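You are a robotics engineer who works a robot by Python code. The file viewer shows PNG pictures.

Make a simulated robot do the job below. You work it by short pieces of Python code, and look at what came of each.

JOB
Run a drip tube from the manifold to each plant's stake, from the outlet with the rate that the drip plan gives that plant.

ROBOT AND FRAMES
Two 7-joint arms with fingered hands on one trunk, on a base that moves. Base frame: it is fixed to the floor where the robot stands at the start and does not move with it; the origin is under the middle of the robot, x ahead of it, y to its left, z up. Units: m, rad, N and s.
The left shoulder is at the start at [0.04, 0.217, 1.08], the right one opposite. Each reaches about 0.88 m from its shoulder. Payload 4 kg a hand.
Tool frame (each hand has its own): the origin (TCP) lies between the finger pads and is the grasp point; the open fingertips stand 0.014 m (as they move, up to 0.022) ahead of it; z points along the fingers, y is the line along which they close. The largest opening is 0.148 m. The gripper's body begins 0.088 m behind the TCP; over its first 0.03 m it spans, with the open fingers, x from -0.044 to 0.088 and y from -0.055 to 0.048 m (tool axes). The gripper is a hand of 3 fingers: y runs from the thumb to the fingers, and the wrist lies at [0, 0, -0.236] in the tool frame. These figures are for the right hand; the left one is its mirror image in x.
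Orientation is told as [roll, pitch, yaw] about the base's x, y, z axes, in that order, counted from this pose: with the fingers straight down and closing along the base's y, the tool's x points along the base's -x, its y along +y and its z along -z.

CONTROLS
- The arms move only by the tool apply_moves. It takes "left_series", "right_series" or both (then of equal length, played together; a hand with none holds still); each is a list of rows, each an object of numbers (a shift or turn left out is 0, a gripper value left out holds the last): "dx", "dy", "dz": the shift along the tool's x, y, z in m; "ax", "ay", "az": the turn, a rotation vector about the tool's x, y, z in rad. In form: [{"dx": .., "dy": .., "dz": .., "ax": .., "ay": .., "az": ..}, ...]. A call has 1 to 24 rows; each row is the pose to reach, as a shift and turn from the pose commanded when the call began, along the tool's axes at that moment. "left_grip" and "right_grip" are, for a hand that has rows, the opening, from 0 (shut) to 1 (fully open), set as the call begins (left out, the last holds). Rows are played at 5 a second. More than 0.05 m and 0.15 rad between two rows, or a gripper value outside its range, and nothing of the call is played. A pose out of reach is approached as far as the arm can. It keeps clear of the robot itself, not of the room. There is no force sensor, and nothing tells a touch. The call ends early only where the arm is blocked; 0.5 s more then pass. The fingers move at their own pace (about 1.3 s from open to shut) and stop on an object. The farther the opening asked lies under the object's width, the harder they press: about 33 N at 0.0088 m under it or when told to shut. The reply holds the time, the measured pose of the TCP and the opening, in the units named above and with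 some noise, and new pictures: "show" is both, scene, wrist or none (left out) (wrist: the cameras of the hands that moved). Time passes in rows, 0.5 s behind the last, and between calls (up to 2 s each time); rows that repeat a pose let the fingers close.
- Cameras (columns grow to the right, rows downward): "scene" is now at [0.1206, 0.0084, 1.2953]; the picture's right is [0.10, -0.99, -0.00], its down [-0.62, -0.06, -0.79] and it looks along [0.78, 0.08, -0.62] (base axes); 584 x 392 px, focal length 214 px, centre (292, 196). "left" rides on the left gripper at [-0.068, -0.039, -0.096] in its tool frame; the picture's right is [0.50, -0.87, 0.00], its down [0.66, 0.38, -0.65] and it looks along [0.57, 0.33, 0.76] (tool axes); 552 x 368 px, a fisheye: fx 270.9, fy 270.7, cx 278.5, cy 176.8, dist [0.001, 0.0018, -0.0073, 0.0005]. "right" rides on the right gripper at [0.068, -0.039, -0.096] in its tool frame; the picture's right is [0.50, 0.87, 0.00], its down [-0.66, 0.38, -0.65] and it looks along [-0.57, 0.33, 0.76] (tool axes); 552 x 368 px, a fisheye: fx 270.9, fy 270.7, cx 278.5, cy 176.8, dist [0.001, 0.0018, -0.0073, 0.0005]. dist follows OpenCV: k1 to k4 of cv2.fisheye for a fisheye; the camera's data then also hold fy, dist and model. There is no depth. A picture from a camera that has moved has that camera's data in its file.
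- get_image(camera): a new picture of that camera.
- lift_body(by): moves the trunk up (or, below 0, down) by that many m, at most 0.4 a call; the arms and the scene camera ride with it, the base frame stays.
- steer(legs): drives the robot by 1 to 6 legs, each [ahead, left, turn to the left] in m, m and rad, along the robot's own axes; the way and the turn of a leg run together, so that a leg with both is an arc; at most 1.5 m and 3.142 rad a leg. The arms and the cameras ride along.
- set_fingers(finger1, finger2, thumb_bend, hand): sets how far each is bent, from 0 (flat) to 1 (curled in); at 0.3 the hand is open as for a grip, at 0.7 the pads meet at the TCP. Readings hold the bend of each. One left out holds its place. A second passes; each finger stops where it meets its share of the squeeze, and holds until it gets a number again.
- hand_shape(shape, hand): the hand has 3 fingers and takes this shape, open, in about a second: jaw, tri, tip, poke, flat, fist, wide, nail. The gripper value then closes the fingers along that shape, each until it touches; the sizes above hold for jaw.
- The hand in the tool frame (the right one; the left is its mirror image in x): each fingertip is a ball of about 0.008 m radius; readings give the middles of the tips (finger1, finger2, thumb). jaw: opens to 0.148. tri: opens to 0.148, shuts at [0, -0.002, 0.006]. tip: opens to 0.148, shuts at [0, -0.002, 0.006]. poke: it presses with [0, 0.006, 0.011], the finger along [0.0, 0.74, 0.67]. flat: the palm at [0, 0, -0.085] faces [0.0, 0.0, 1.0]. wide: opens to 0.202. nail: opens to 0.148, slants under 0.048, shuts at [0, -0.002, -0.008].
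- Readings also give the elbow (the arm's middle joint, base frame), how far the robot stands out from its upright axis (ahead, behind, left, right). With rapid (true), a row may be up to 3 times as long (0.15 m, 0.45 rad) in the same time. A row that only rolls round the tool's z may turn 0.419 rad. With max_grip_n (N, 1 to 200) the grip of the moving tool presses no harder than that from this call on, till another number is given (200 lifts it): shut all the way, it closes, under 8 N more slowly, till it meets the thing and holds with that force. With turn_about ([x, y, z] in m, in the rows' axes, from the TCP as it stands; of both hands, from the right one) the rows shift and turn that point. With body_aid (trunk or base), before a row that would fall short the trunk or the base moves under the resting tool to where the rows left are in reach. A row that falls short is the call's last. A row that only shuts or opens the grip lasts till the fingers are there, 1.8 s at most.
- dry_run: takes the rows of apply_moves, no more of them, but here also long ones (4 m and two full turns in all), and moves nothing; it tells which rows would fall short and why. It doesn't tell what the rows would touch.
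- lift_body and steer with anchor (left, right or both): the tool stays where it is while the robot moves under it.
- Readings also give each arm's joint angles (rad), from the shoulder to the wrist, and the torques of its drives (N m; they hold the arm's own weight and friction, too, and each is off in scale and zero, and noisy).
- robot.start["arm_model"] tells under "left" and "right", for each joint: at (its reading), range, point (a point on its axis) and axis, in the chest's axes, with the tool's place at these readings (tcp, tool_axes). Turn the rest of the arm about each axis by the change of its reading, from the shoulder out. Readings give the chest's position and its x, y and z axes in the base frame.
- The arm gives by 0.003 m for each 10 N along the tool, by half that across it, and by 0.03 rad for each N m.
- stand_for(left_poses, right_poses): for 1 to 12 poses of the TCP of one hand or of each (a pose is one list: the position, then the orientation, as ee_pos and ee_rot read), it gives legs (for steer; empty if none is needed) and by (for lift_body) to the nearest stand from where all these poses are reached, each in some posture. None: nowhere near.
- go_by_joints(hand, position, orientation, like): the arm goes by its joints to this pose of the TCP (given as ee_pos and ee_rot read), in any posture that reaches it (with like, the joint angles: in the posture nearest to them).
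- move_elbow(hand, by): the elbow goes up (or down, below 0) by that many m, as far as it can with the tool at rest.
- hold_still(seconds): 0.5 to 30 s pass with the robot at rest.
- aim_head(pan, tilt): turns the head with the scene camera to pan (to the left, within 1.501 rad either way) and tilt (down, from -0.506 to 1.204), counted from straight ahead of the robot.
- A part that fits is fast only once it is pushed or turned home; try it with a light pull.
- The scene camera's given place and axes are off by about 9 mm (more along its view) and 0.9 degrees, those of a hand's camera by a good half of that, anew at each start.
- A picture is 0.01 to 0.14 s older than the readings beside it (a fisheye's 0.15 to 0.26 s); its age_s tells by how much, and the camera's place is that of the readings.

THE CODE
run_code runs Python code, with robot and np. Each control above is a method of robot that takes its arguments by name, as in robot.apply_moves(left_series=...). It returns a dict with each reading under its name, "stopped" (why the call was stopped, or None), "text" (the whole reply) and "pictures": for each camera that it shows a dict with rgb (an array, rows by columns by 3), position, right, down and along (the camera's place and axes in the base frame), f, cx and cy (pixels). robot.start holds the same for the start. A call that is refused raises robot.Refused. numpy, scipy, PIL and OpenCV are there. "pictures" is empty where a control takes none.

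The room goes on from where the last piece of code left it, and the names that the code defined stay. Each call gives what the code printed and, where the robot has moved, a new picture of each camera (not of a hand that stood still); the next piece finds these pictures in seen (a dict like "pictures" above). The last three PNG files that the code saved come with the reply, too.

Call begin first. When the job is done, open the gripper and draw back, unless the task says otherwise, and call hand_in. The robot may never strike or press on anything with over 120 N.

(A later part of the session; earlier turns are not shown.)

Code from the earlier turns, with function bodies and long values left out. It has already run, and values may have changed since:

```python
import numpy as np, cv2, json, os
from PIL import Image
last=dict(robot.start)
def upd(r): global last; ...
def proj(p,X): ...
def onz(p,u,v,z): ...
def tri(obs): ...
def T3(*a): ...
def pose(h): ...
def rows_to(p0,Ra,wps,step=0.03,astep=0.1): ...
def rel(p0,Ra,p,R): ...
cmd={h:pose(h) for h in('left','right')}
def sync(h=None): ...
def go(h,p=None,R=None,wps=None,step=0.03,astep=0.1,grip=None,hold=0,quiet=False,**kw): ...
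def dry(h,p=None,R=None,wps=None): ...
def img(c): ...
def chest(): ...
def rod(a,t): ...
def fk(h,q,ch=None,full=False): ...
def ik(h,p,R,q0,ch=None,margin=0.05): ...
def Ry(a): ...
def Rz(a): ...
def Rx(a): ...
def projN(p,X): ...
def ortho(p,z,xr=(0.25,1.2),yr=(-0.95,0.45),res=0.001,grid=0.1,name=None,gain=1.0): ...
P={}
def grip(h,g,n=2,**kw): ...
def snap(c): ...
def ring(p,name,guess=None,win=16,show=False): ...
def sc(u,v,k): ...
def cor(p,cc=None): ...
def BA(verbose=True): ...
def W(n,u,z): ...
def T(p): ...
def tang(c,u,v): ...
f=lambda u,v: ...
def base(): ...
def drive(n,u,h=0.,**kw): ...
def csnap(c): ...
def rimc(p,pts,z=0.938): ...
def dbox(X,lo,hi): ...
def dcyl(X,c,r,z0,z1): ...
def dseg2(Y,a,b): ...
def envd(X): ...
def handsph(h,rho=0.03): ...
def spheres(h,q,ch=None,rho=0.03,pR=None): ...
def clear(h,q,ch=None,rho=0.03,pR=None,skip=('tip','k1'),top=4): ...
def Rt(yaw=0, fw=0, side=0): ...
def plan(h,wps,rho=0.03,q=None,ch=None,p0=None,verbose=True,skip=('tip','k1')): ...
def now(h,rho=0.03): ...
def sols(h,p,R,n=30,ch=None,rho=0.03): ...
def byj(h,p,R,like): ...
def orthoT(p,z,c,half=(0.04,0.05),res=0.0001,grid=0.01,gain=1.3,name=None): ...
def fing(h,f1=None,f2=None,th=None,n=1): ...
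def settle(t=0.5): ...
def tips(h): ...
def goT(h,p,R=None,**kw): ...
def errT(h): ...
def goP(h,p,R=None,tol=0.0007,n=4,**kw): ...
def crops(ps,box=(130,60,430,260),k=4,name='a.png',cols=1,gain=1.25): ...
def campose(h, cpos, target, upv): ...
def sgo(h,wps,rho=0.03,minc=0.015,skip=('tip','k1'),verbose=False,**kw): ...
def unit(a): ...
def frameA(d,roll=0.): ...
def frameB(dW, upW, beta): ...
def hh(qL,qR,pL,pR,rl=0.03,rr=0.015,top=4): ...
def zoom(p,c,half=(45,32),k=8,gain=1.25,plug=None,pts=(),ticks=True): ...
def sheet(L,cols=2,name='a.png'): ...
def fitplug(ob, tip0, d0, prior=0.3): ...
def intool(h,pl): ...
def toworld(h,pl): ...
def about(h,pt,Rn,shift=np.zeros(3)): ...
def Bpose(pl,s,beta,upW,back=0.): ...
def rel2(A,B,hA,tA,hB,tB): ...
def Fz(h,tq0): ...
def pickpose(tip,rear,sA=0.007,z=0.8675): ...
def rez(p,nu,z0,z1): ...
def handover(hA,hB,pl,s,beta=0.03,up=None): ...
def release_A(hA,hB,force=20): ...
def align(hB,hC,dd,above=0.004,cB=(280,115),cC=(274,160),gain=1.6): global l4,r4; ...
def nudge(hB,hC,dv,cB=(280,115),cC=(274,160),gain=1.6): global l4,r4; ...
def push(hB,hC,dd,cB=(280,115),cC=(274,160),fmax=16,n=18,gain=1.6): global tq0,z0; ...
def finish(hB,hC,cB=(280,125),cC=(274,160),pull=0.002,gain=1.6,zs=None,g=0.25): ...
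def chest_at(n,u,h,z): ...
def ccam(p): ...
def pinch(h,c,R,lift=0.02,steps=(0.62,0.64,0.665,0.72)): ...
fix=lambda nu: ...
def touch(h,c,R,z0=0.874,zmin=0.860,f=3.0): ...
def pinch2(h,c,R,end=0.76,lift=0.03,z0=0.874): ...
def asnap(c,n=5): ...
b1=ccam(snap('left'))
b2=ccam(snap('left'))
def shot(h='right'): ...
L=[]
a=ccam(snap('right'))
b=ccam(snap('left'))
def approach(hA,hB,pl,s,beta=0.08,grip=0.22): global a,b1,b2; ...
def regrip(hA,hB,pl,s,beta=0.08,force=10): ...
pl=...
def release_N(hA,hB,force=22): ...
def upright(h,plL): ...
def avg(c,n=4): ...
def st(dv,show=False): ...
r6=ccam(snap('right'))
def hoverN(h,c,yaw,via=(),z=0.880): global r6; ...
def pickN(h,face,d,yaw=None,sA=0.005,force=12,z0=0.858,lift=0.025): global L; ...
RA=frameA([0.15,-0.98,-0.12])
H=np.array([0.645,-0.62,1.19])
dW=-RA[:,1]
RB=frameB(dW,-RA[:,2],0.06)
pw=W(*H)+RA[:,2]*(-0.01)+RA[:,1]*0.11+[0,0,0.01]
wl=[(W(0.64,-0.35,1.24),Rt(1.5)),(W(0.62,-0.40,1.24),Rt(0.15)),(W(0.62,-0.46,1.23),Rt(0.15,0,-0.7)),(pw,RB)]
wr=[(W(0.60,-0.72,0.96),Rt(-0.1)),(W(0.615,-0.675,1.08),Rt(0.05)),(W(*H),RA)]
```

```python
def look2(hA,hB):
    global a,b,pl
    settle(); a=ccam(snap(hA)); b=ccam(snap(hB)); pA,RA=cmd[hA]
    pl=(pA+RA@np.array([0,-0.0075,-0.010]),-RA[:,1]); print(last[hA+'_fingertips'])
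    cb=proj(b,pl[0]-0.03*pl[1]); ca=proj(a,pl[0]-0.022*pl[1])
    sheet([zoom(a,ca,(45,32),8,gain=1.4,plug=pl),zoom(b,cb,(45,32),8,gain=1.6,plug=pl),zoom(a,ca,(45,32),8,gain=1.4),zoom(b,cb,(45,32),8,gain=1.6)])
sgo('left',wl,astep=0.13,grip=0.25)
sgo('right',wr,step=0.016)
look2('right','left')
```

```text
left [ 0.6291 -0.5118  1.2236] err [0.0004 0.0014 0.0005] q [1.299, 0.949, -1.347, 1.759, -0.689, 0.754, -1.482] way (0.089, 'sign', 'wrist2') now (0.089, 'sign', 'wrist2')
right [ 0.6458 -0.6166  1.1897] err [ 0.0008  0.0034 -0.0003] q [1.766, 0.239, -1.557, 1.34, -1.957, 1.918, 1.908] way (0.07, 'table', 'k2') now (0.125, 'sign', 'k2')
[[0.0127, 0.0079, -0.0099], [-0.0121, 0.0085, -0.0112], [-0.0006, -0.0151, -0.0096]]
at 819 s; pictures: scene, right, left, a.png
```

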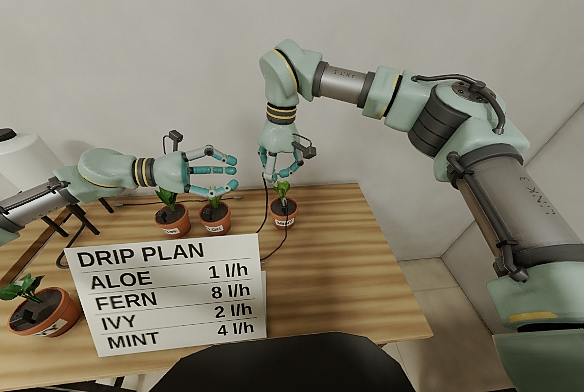

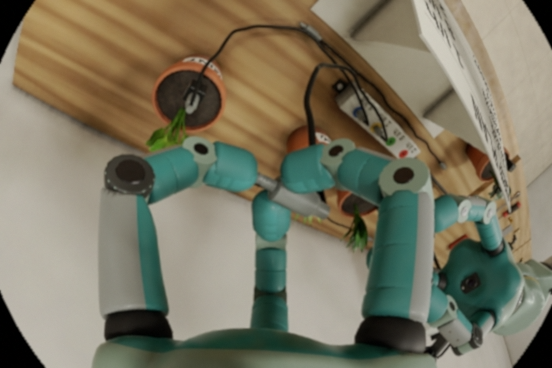

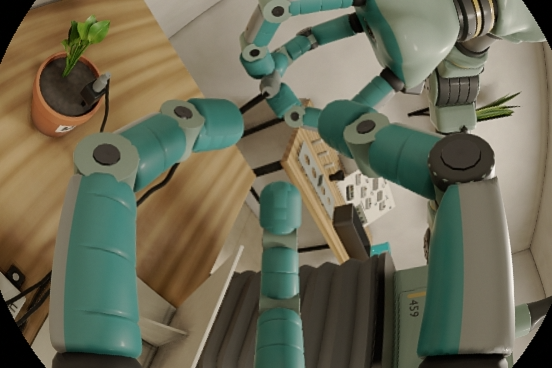

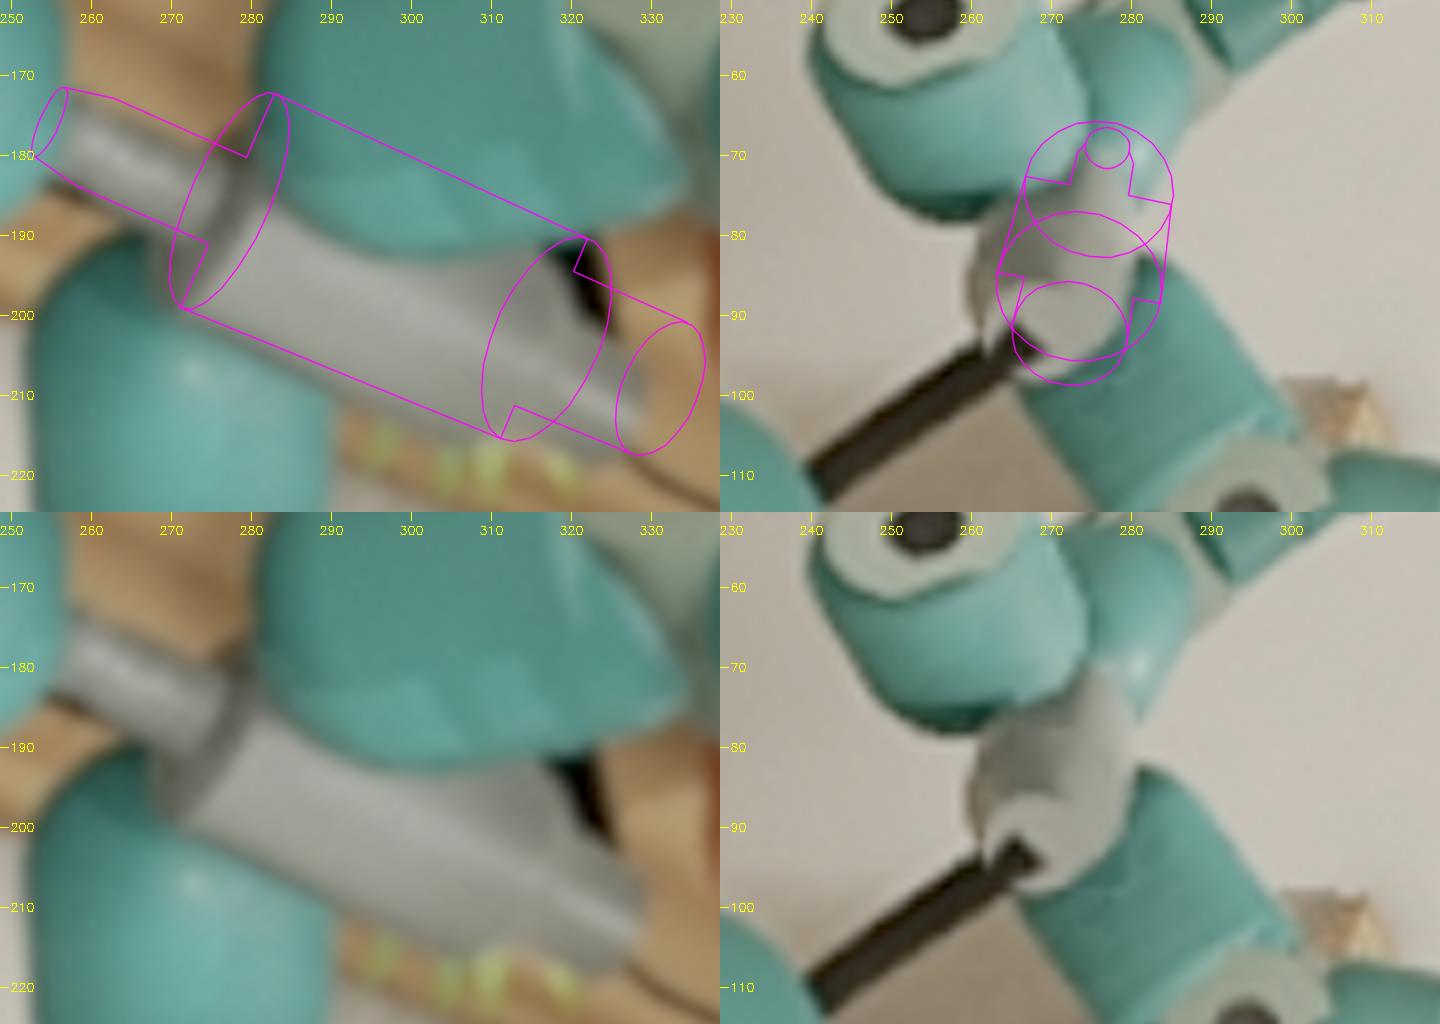

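```python
pl=fitplug([(a,0,254.5,177),(a,0.012,275.5,186.3),(a,0.045,325,210),(b,0.045,267.8,92),(b,0.0355,269.5,85.5)],*pl)
pA,RA=cmd['right']; print(RA.T@(pl[0]-pA),RA.T@pl[1])
approach('right','left',pl,0.028,grip=0.2)
```

```text
res [-0.3 -0.2  0.3  0.1  1.7 -1.2 -0.6 -1.9  0.3 -0.8]
[ 0.     -0.0077 -0.0109] [ 0.0617 -0.9958 -0.0678]
left [ 0.6366 -0.5535  1.2062] err [-0.0031  0.002  -0.0003] q [1.232, 0.819, -1.311, 1.663, -0.677, 0.792, -1.576] way (0.064, 'sign', 'fore2') now (0.065, 'sign', 'fore2')
left [ 0.6414 -0.5846  1.2031] err [-0.0009  0.0005  0.0006] q [1.251, 0.756, -1.351, 1.658, -0.663, 0.717, -1.552] way (0.057, 'sign', 'fore2') now (0.061, 'sign', 'fore2')
rear px [277.4606 159.0225] [278.2765 122.8144] [[0.0127, 0.0079, -0.0099], [-0.0121, 0.0085, -0.0112], [-0.0006, -0.0151, -0.0096]]
at 822 s; pictures: scene, left, a.png
```

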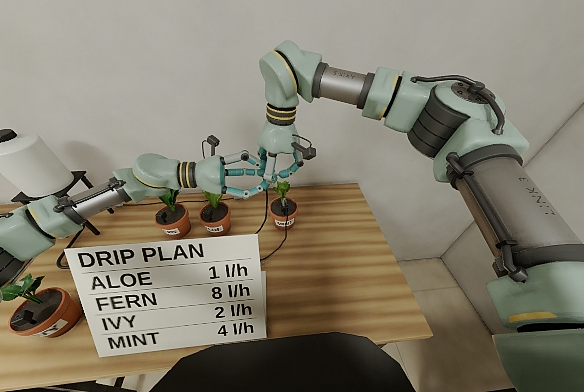

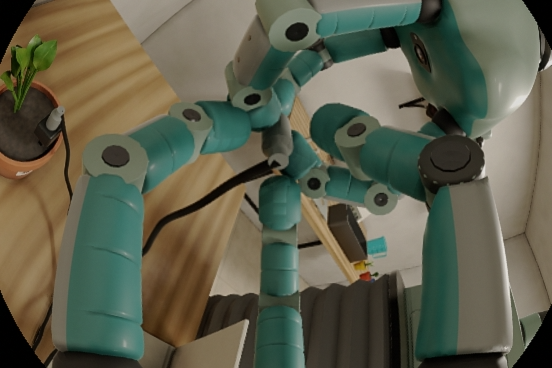

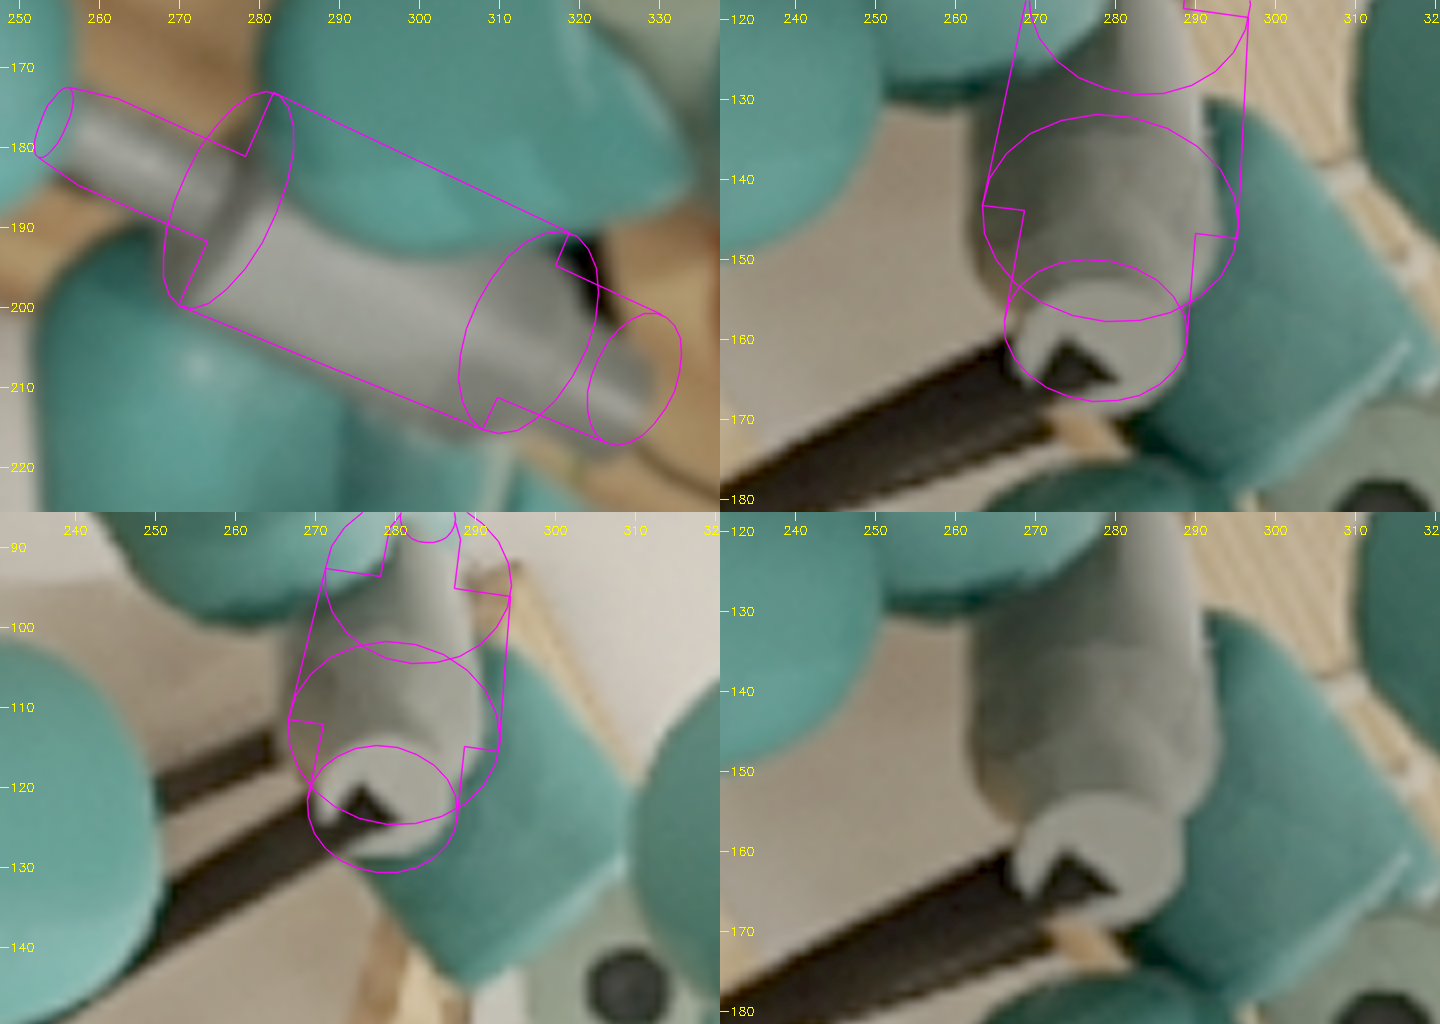

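```python
pl=fitplug([(a,0,254.5,177),(a,0.012,275.5,186.3),(a,0.045,325,210),(b1,0.045,278,161.3),(b2,0.045,278.5,121.2),(b1,0.0355,277.5,146),(b2,0.0355,278,111),(b1,None,277,125)],*pl)
pB,RB=cmd['left']; print(RB.T@(pl[0]-0.045*pl[1]-pB),RB.T@pl[1])
go('left',quiet=True,grip=0.15,hold=1)
regrip('right','left',pl,0.0225,beta=0.06)
```

```text
res [-0.7 -0.5 -0.3  0.3  2.2  0.6 -0.7 -2.3 -0.4  1.3 -0.1 -0.9  0.2  2.1
  0.5]
[-0.0007  0.0001 -0.0019] [-0.0354 -0.0079  0.9993]
shift in tool [-0.0009 -0.0002  0.0046]
left [ 0.6428 -0.5887  1.202 ] err [-0.0009  0.0008 -0.0001] q [1.309, 0.763, -1.419, 1.702, -0.696, 0.625, -1.436] way (0.074, 'sign', 'fore2') now (0.075, 'sign', 'fore2')
[[-0.0098, 0.0056, 0.0043], [0.0098, 0.0055, 0.0054], [-0.0001, -0.0137, 0.0053]] 0.0141 [[0.0127, 0.0079, -0.0099], [-0.0121, 0.0085, -0.0112], [-0.0006, -0.0151, -0.0096]]
at 829 s; pictures: scene, left, a.png
```

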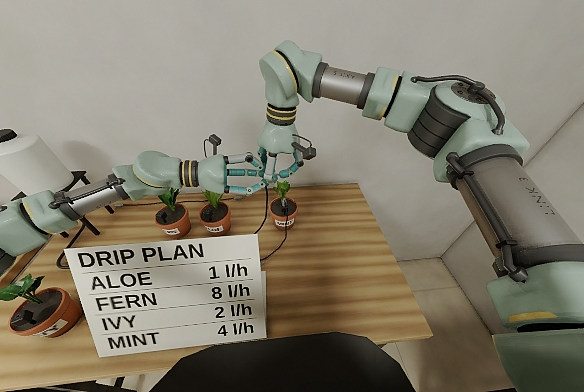

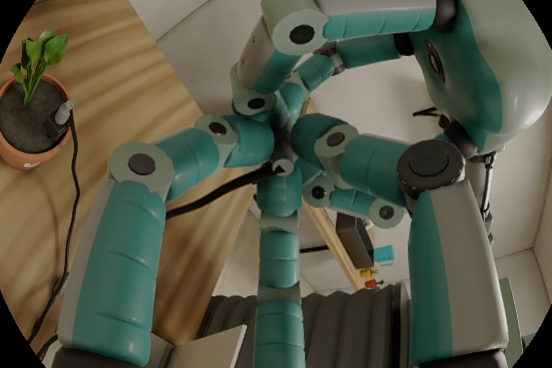

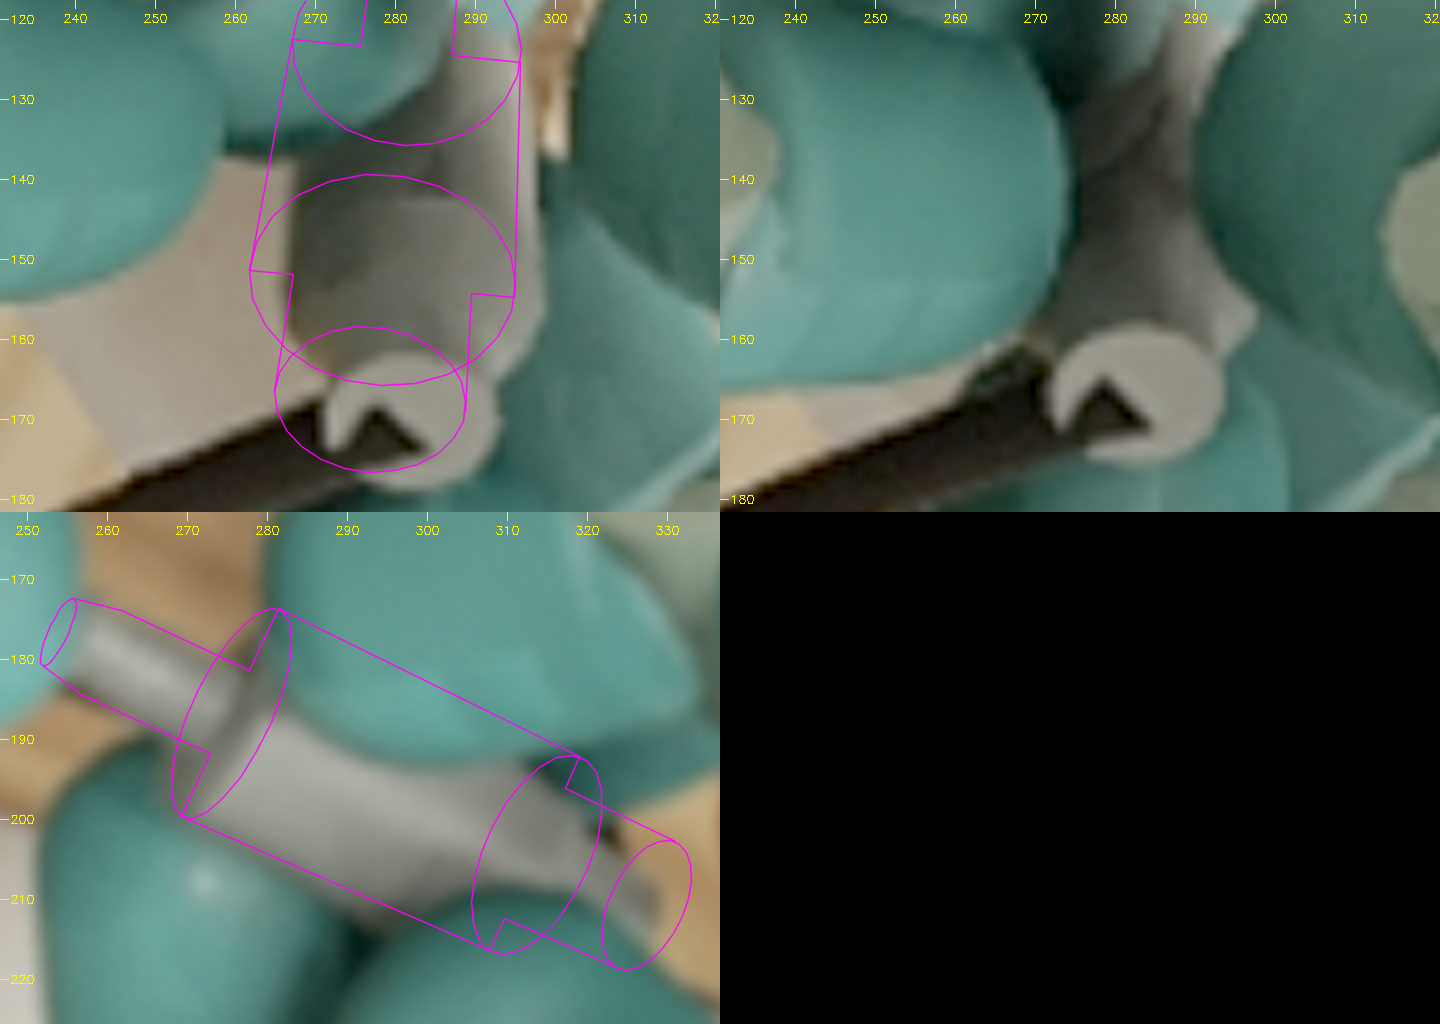

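```python
v,l=release_N('right','left')
def show_held(v,l,pl):
    cv_=proj(v,pl[0]-0.02*pl[1])
    sheet([zoom(v,cv_,(45,32),8,plug=pl,gain=1.5),zoom(l,(278,145),(45,32),8,plug=pl,gain=1.5),zoom(v,cv_,(45,32),8,gain=1.5),zoom(l,(278,145),(45,32),8,gain=1.5)])
show_held(v,l,pl)
```

```text
[[-0.0086, 0.0051, 0.0037], [0.0088, 0.0062, 0.0036], [0.0001, -0.0129, 0.0045]] 0.0146
[[-0.0086, 0.0051, 0.0037], [0.0088, 0.0062, 0.0036], [0.0001, -0.0129, 0.0045]] 0.0146 [[0.0195, 0.0109, -0.0083], [-0.0206, 0.0118, -0.0094], [0.0001, -0.0218, -0.0084]]
right [ 0.6521 -0.6524  1.2287] err [ 0.0018  0.0023 -0.0024] q [1.847, 0.297, -1.571, 1.312, -1.918, 1.984, 1.799] way (0.136, 'sign', 'k2') now (0.169, 'sign', 'k2')
[[-0.0086, 0.0051, 0.0037], [0.0088, 0.0062, 0.0036], [0.0001, -0.0129, 0.0045]] 0.0146
at 837 s; pictures: scene, right, a.png
```

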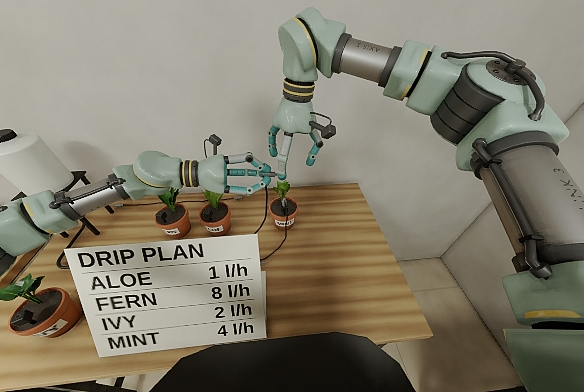

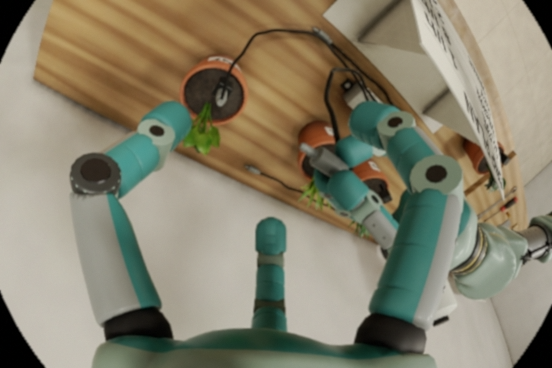

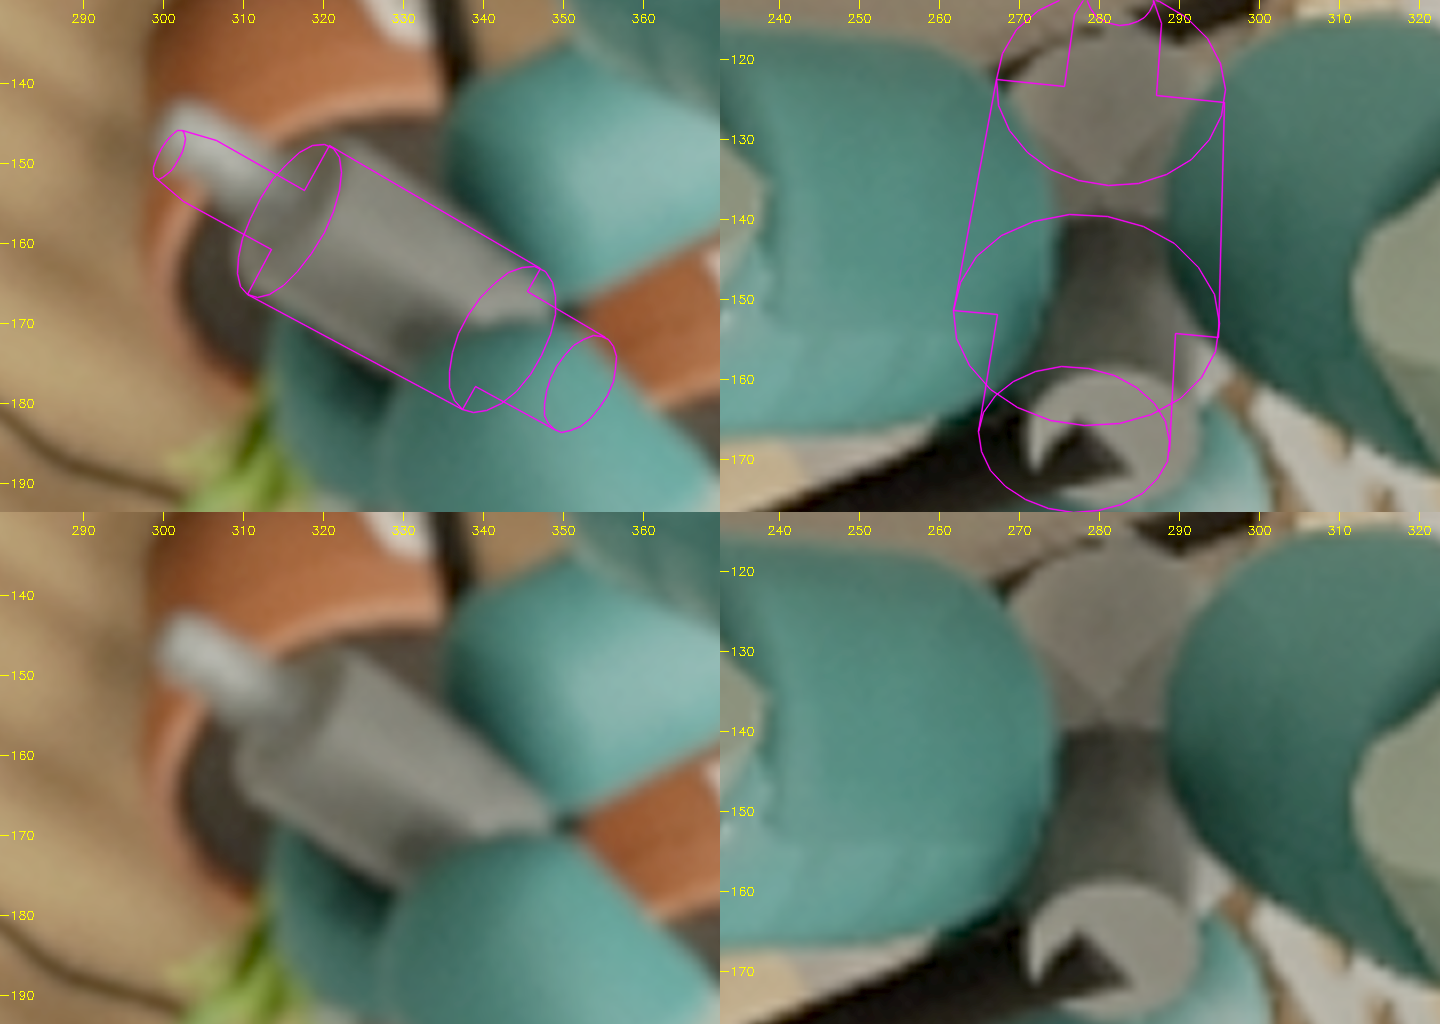

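```python
plB=fitplug([(v,0,301.5,146),(v,0.012,316,156.5),(v,None,335,168),(l,0.012,281.5,127.5),(l,0.045,282,167.3)],*pl)
pB,RB=cmd['left']; plL=(RB.T@(plB[0]-pB),RB.T@plB[1]); print(plL)
sgo('right',[(W(0.60,-0.82,1.26),Rt(0.4))],grip=0.5)
S=T(P['aloe'])
wl=[(W(0.645,-0.57,1.20),Rt(0.15,0,-0.7)),(W(0.65,-0.55,1.19),Rt(0.15)),(W(0.68,-0.53,1.19),Rt(1.3)),(W(0.69,-0.50,1.18),Rt(2.4)),(W(0.72,-0.43,1.13),Rt(2.4)),(W(S[0],S[1],1.075),Rt(2.4))]
plan('left',wl+[(W(S[0],S[1],1.01),Rt(2.4))])
sgo('left',wl,step=0.02,astep=0.12); settle(); print(last['left_gripper_width'])
l=ccam(snap('left')); Image.fromarray(zoom(l,(278,110),(120,80),5,pts=[P['aloe']],gain=1.6)).save('a.png')
```

```text
res [ 0.6  0.4  0.8 -0.9  0.5 -0.3 -1.2  0.  -0.2]
(array([ 0.0012, -0.0004,  0.0381]), array([0.0156, 0.0239, 0.9996]))
right [ 0.6016 -0.8184  1.2581] err [ 0.0016  0.0016 -0.0019] q [2.023, 0.672, -1.714, 1.627, -1.927, 2.091, 1.403] way (0.188, 'sign', 'k2') now (0.283, 'sign', 'k2')
[ 0.645 -0.57   1.2  ] ik 0.000 q [ 1.9   0.56 -1.93  1.54 -1.04  1.04 -1.01] elb [ 0.46 -0.22  1.42] 
   way [(0.088, 'sign', 'k2'), (0.164, 'strut', 'k2'), (0.182, 'mint_plant', 'k2')] end [(0.109, 'sign', 'k2'), (0.181, 'strut', 'k2')]
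[ 0.65 -0.55  1.19] ik 0.000 q [ 2.13  0.14 -2.25  1.34 -1.27  1.45 -0.96] elb [ 0.46 -0.36  1.5 ] 
   way [(0.113, 'sign', 'k2'), (0.185, 'strut', 'k2'), (0.205, 'mint_plant', 'k2')] end [(0.12, 'sign', 'k2'), (0.192, 'strut', 'k2')]
[ 0.68 -0.53  1.19] ik 0.000 q [ 2.13  0.1  -2.38  1.2  -1.14  1.45  0.03] elb [ 0.46 -0.37  1.5 ] 
   way [(0.122, 'sign', 'k2'), (0.195, 'strut', 'k2'), (0.202, 'mint_plant', 'k2')] end [(0.146, 'sign', 'k2'), (0.193, 'mint_plant', 'k2')]
[ 0.69 -0.5   1.18] ik 0.000 q [ 2.16  0.1  -2.52  1.2  -1.01  1.37  1.04] elb [ 0.46 -0.37  1.5 ] 
   way [(0.137, 'sign', 'k2'), (0.179, 'aloe_plant', 'k2'), (0.19, 'mint_plant', 'k2')] end [(0.137, 'sign', 'k2'), (0.179, 'aloe_plant', 'k2')]
[ 0.72 -0.43  1.13] ik 0.000 q [ 2.02  0.21 -2.52  1.11 -1.1   1.35  0.93] elb [ 0.48 -0.33  1.46] 
   way [(0.115, 'aloe_plant', 'k2'), (0.137, 'sign', 'k2'), (0.168, 'aloe_stake', 'k2')] end [(0.115, 'aloe_plant', 'k2'), (0.137, 'sign', 'k2')]
[ 0.7372 -0.3794  1.075 ] ik 0.000 q [ 1.89  0.28 -2.52  1.   -1.14  1.32  0.84] elb [ 0.49 -0.3   1.41] 
   way [(0.061, 'aloe_plant', 'k2'), (0.094, 'fern_plant', 'k2'), (0.118, 'aloe_stake', 'k2')] end [(0.061, 'aloe_plant', 'k2'), (0.094, 'fern_plant', 'k2')]
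[ 0.7372 -0.3794  1.01  ] ik 0.000 q [ 1.77  0.27 -2.51  0.96 -1.14  1.21  0.88] elb [ 0.5  -0.31  1.37] 
   way [(0.007, 'aloe_plant', 'k2'), (0.057, 'aloe_stake', 'k2'), (0.067, 'fern_plant', 'k2')] end [(0.007, 'aloe_plant', 'k2'), (0.057, 'aloe_stake', 'k2')]
left [ 0.7379 -0.3765  1.0749] err [ 0.0007  0.003  -0.0001] q [1.829, 0.377, -2.246, 1.04, -1.464, 1.443, 0.908] way (0.061, 'aloe_plant', 'k2') now (0.062, 'aloe_plant', 'k2')
0.0146
at 850 s; pictures: scene, right, left, a.png
```

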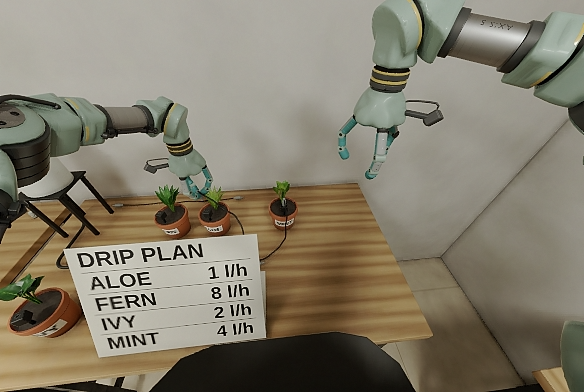

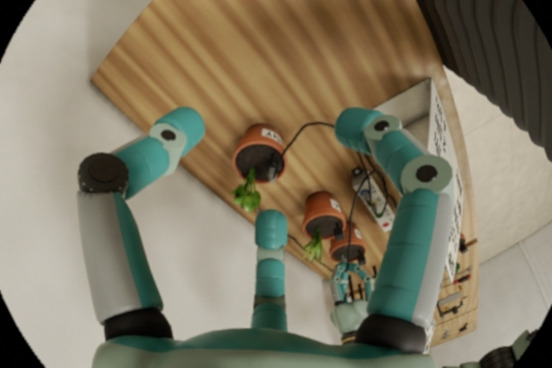

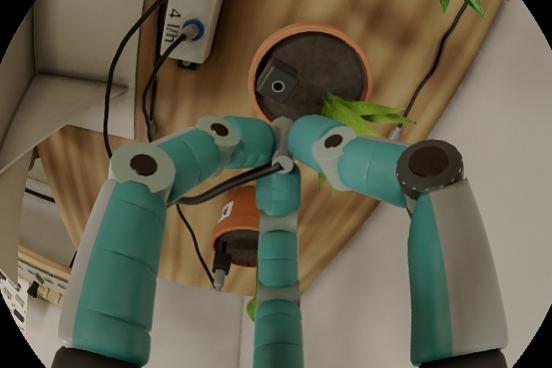

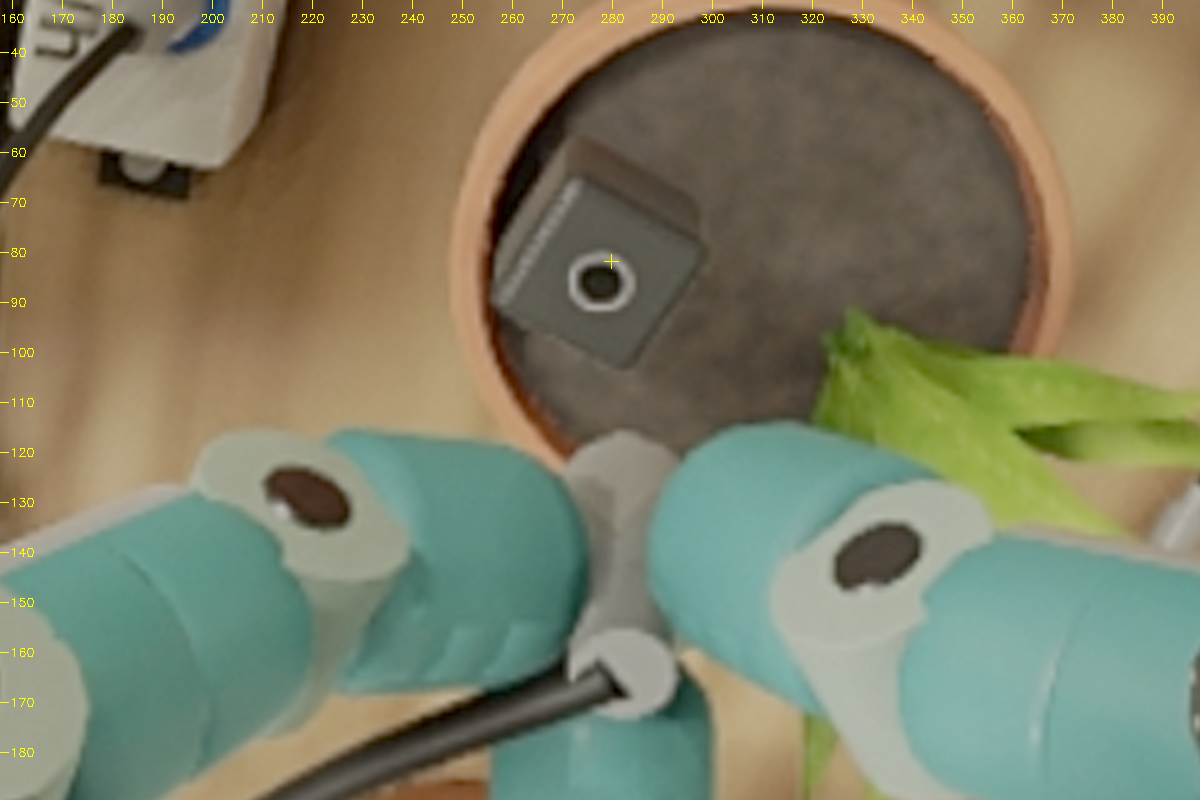

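```python
cp=campose('right',np.array([0.70,-0.62,1.10]),[S[0],S[1],1.015],[0,0,-1]); print(T(cp[0]))
sgo('right',[(cp[0]+W(-0.02,-0.1,0.08),cp[1]),cp],rho=0.05,step=0.025)
go('left',W(S[0],S[1]-0.001,1.043),quiet=True,step=0.008); settle()
l4=ccam(snap('left')); r4=ccam(snap('right'))
cC=proj(r4,P['aloe']+[0,0,0.018]); print(cC)
sheet([zoom(l4,(280,125),(36,45),10,gain=1.5),zoom(r4,cC,(36,45),10,gain=1.5)])
```

```text
[ 0.718  -0.5056  1.0559]
right [ 0.7209 -0.502   1.0558] err [ 0.003   0.0036 -0.0001] q [1.414, 0.073, -1.449, 0.984, -1.861, 1.33, 1.136] way (0.052, 'mint_plant', 'k2') now (0.054, 'mint_plant', 'k2')
[273.4043 168.3195]
at 857 s; pictures: scene, right, left, a.png
```

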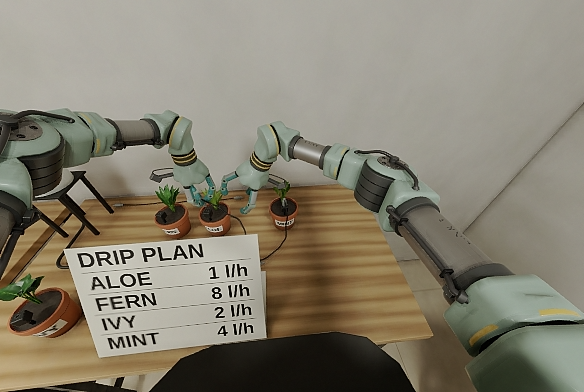

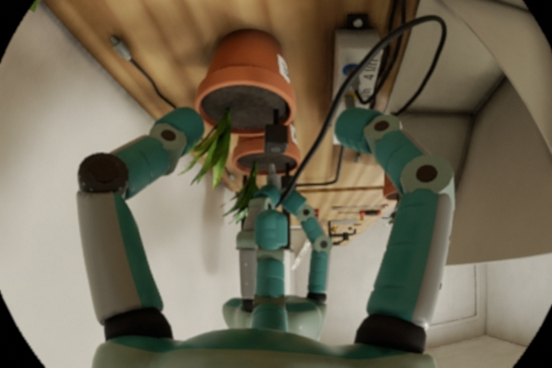

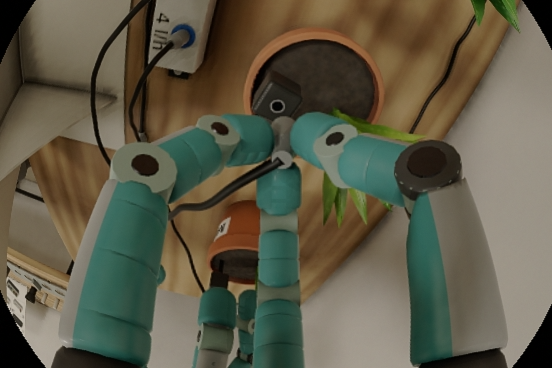

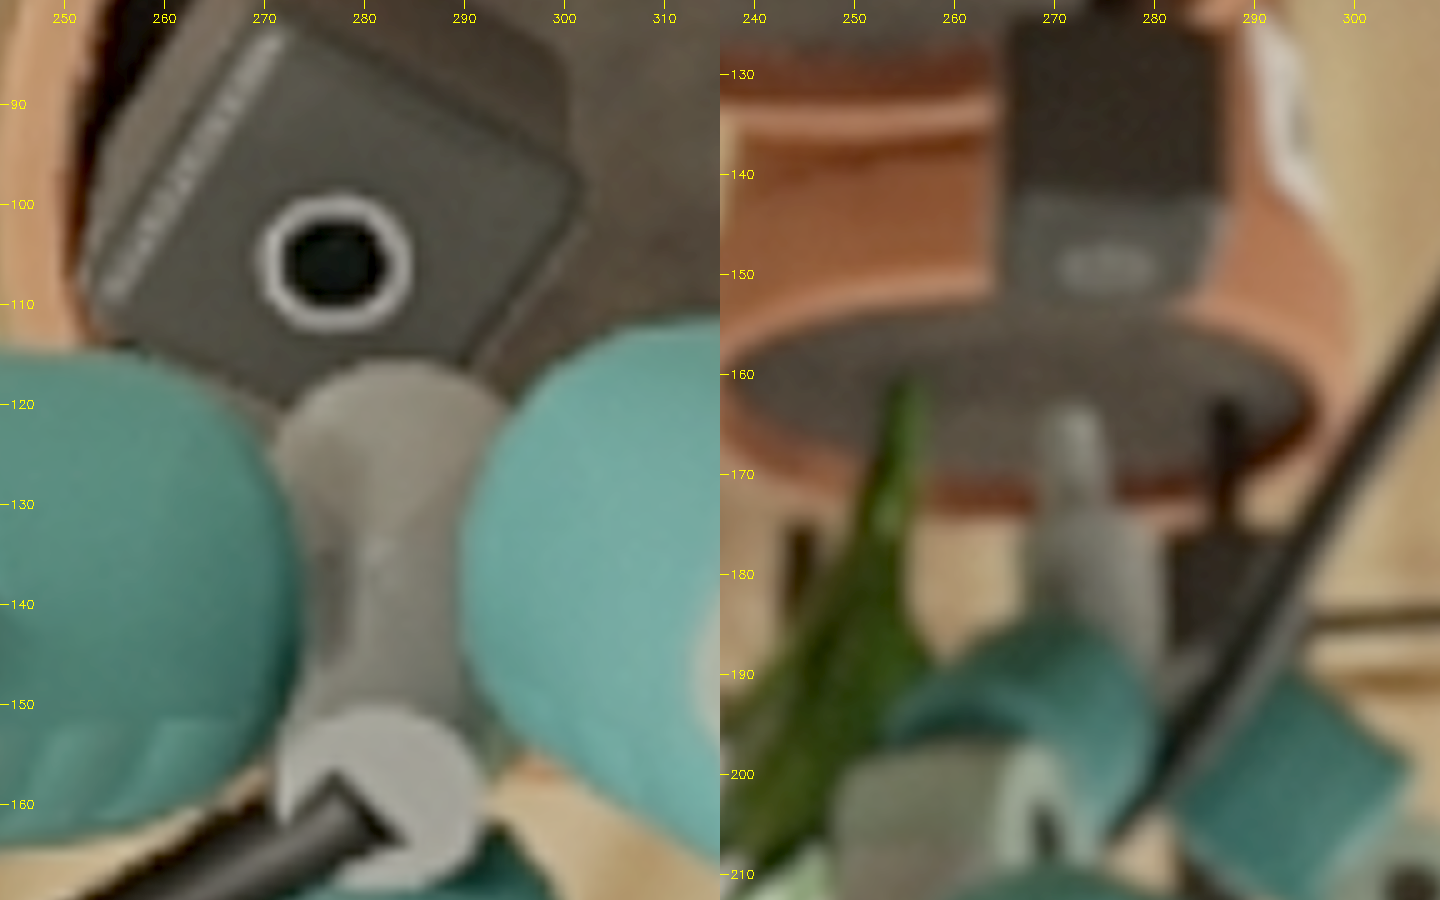

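```python
print(last['left_fingertips'],last['left_gripper_width'],last['left_bend'],errT('left'))
settle(3); print(last['left_fingertips'],last['left_gripper_width'])
l5=avg('left'); r5=avg('right')
pB,RB=cmd['left']
plB=fitplug([(l4,0.012,283.3,126.5),(l4,0.045,281.5,159.5),(r4,0,271.7,164.5),(r4,0.012,273.5,176)],pB+RB@plL[0],RB@plL[1])
print((RB.T@(plB[0]-pB),RB.T@plB[1]),T(plB[1]))
sheet([zoom(l5,(280,135),(36,45),10,gain=1.5,plug=plB),zoom(r5,cC+[0,10],(36,45),10,gain=1.5,plug=plB)])
Image.fromarray(zoom(r5,(260,200),(120,90),5,gain=1.5)).save('b.png')
```

```text
[[-0.0101, 0.0057, 0.0047], [0.0091, 0.0058, 0.0051], [-0.0001, -0.0142, 0.0064]] 0.0114 [0.69, 0.68, 0.66] [0.0016 0.0028 0.0012]
[[-0.0101, 0.0057, 0.0047], [0.0091, 0.0058, 0.0051], [-0.0001, -0.0142, 0.0064]] 0.0114
res [-1.4 -0.7  0.1  0.1 -0.8  0.2 -2.1  0.4]
(array([ 0.0027, -0.0001,  0.0392]), array([0.1031, 0.0555, 0.9931])) [ 0.0385 -0.1106 -0.9931]
at 860 s; pictures: scene, a.png, b.png
```

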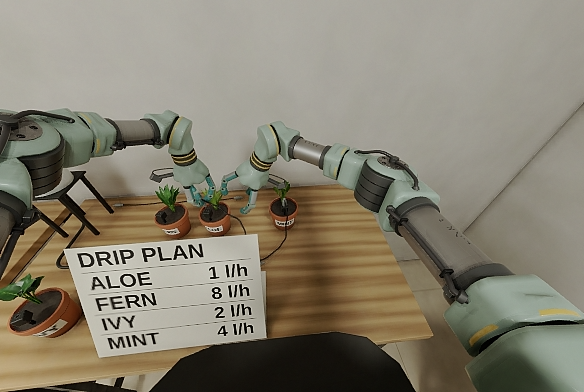

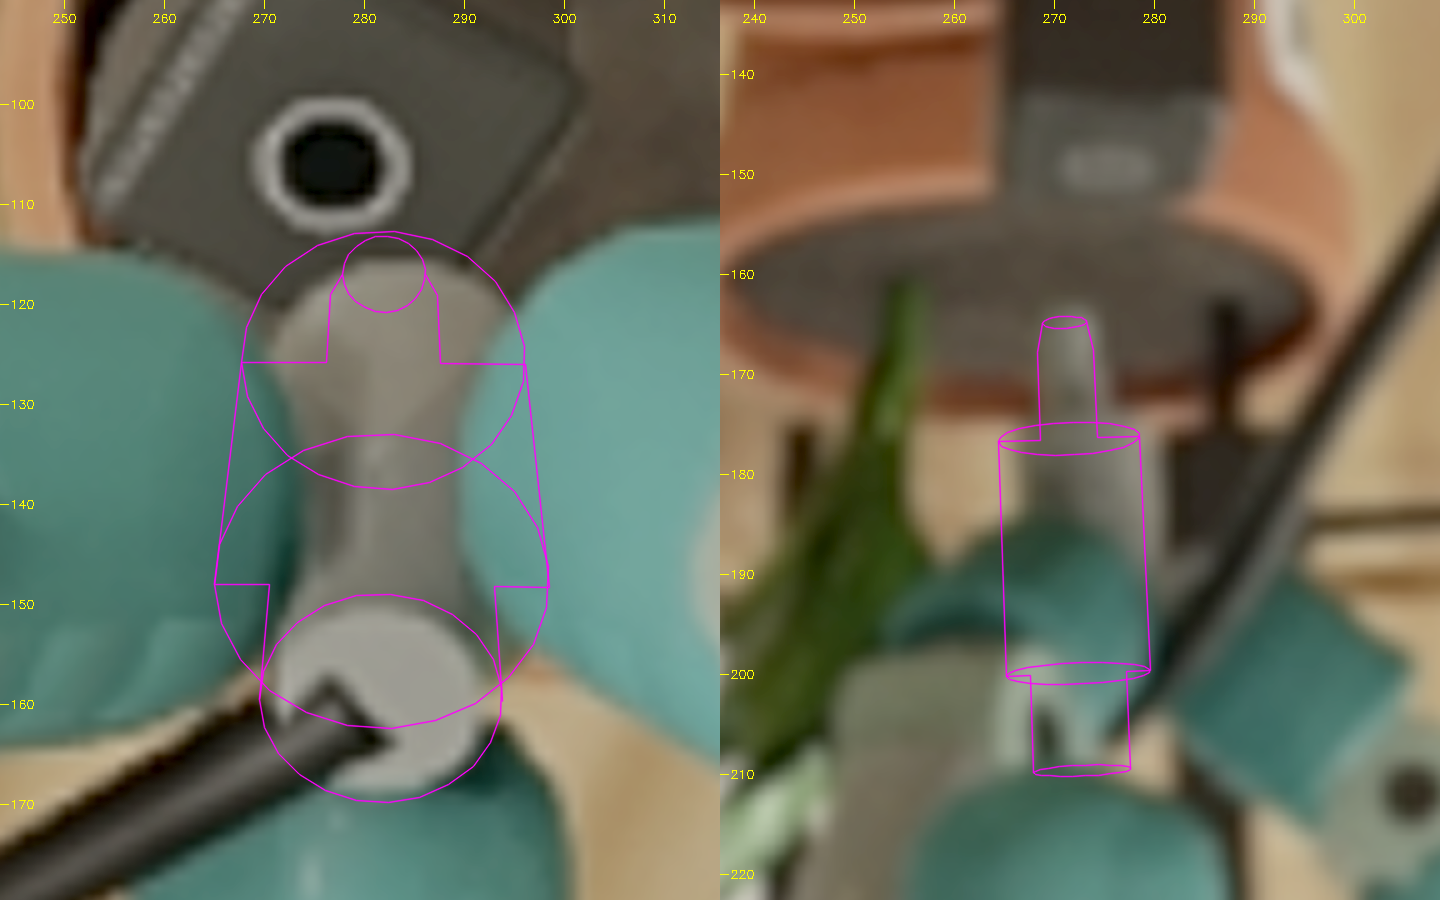

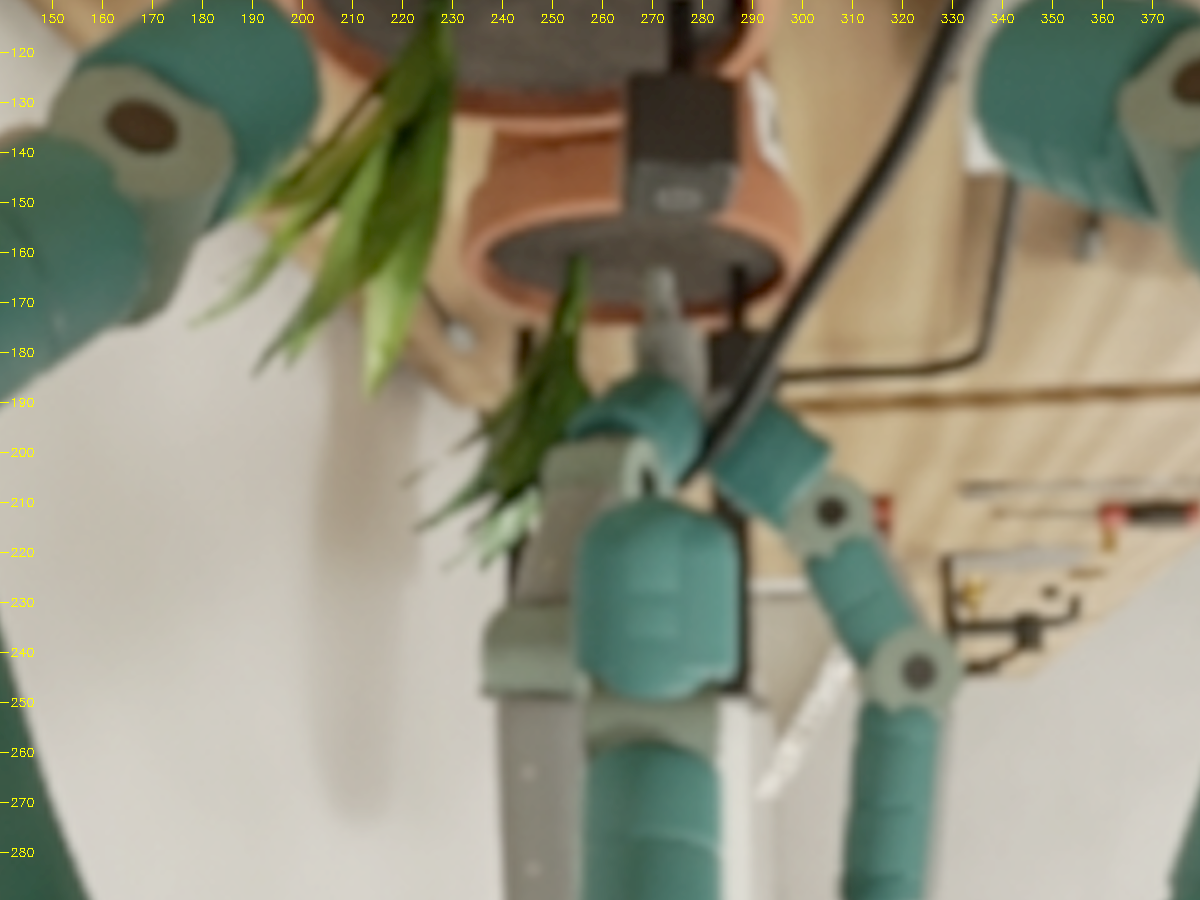

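```python
dd=rel2(l5,r5,(276.6,106),(283,119.3),(275.2,149.2),(271.8,164.5))
plL=(RB.T@(plB[0]-pB),RB.T@plB[1])
upright('left',plL)
nudge('left','right',(-dd[0],-dd[1],0.006-dd[2]),cB=(280,122),cC=(275,162),gain=1.6)
```

```text
hole [ 0.7359 -0.3841  0.9879] tip-hole mm [ 3.4477  1.0855 16.2067] [array([-1.4, -0.6]), array([-0.9,  0.1])] [array([-1.7, -0.8]), array([-1. ,  0.2])]
cmd [ 0.7353 -0.3858  1.0328] err [0.0006 0.0029 0.0001]
at 863 s; pictures: scene, left, a.png
```

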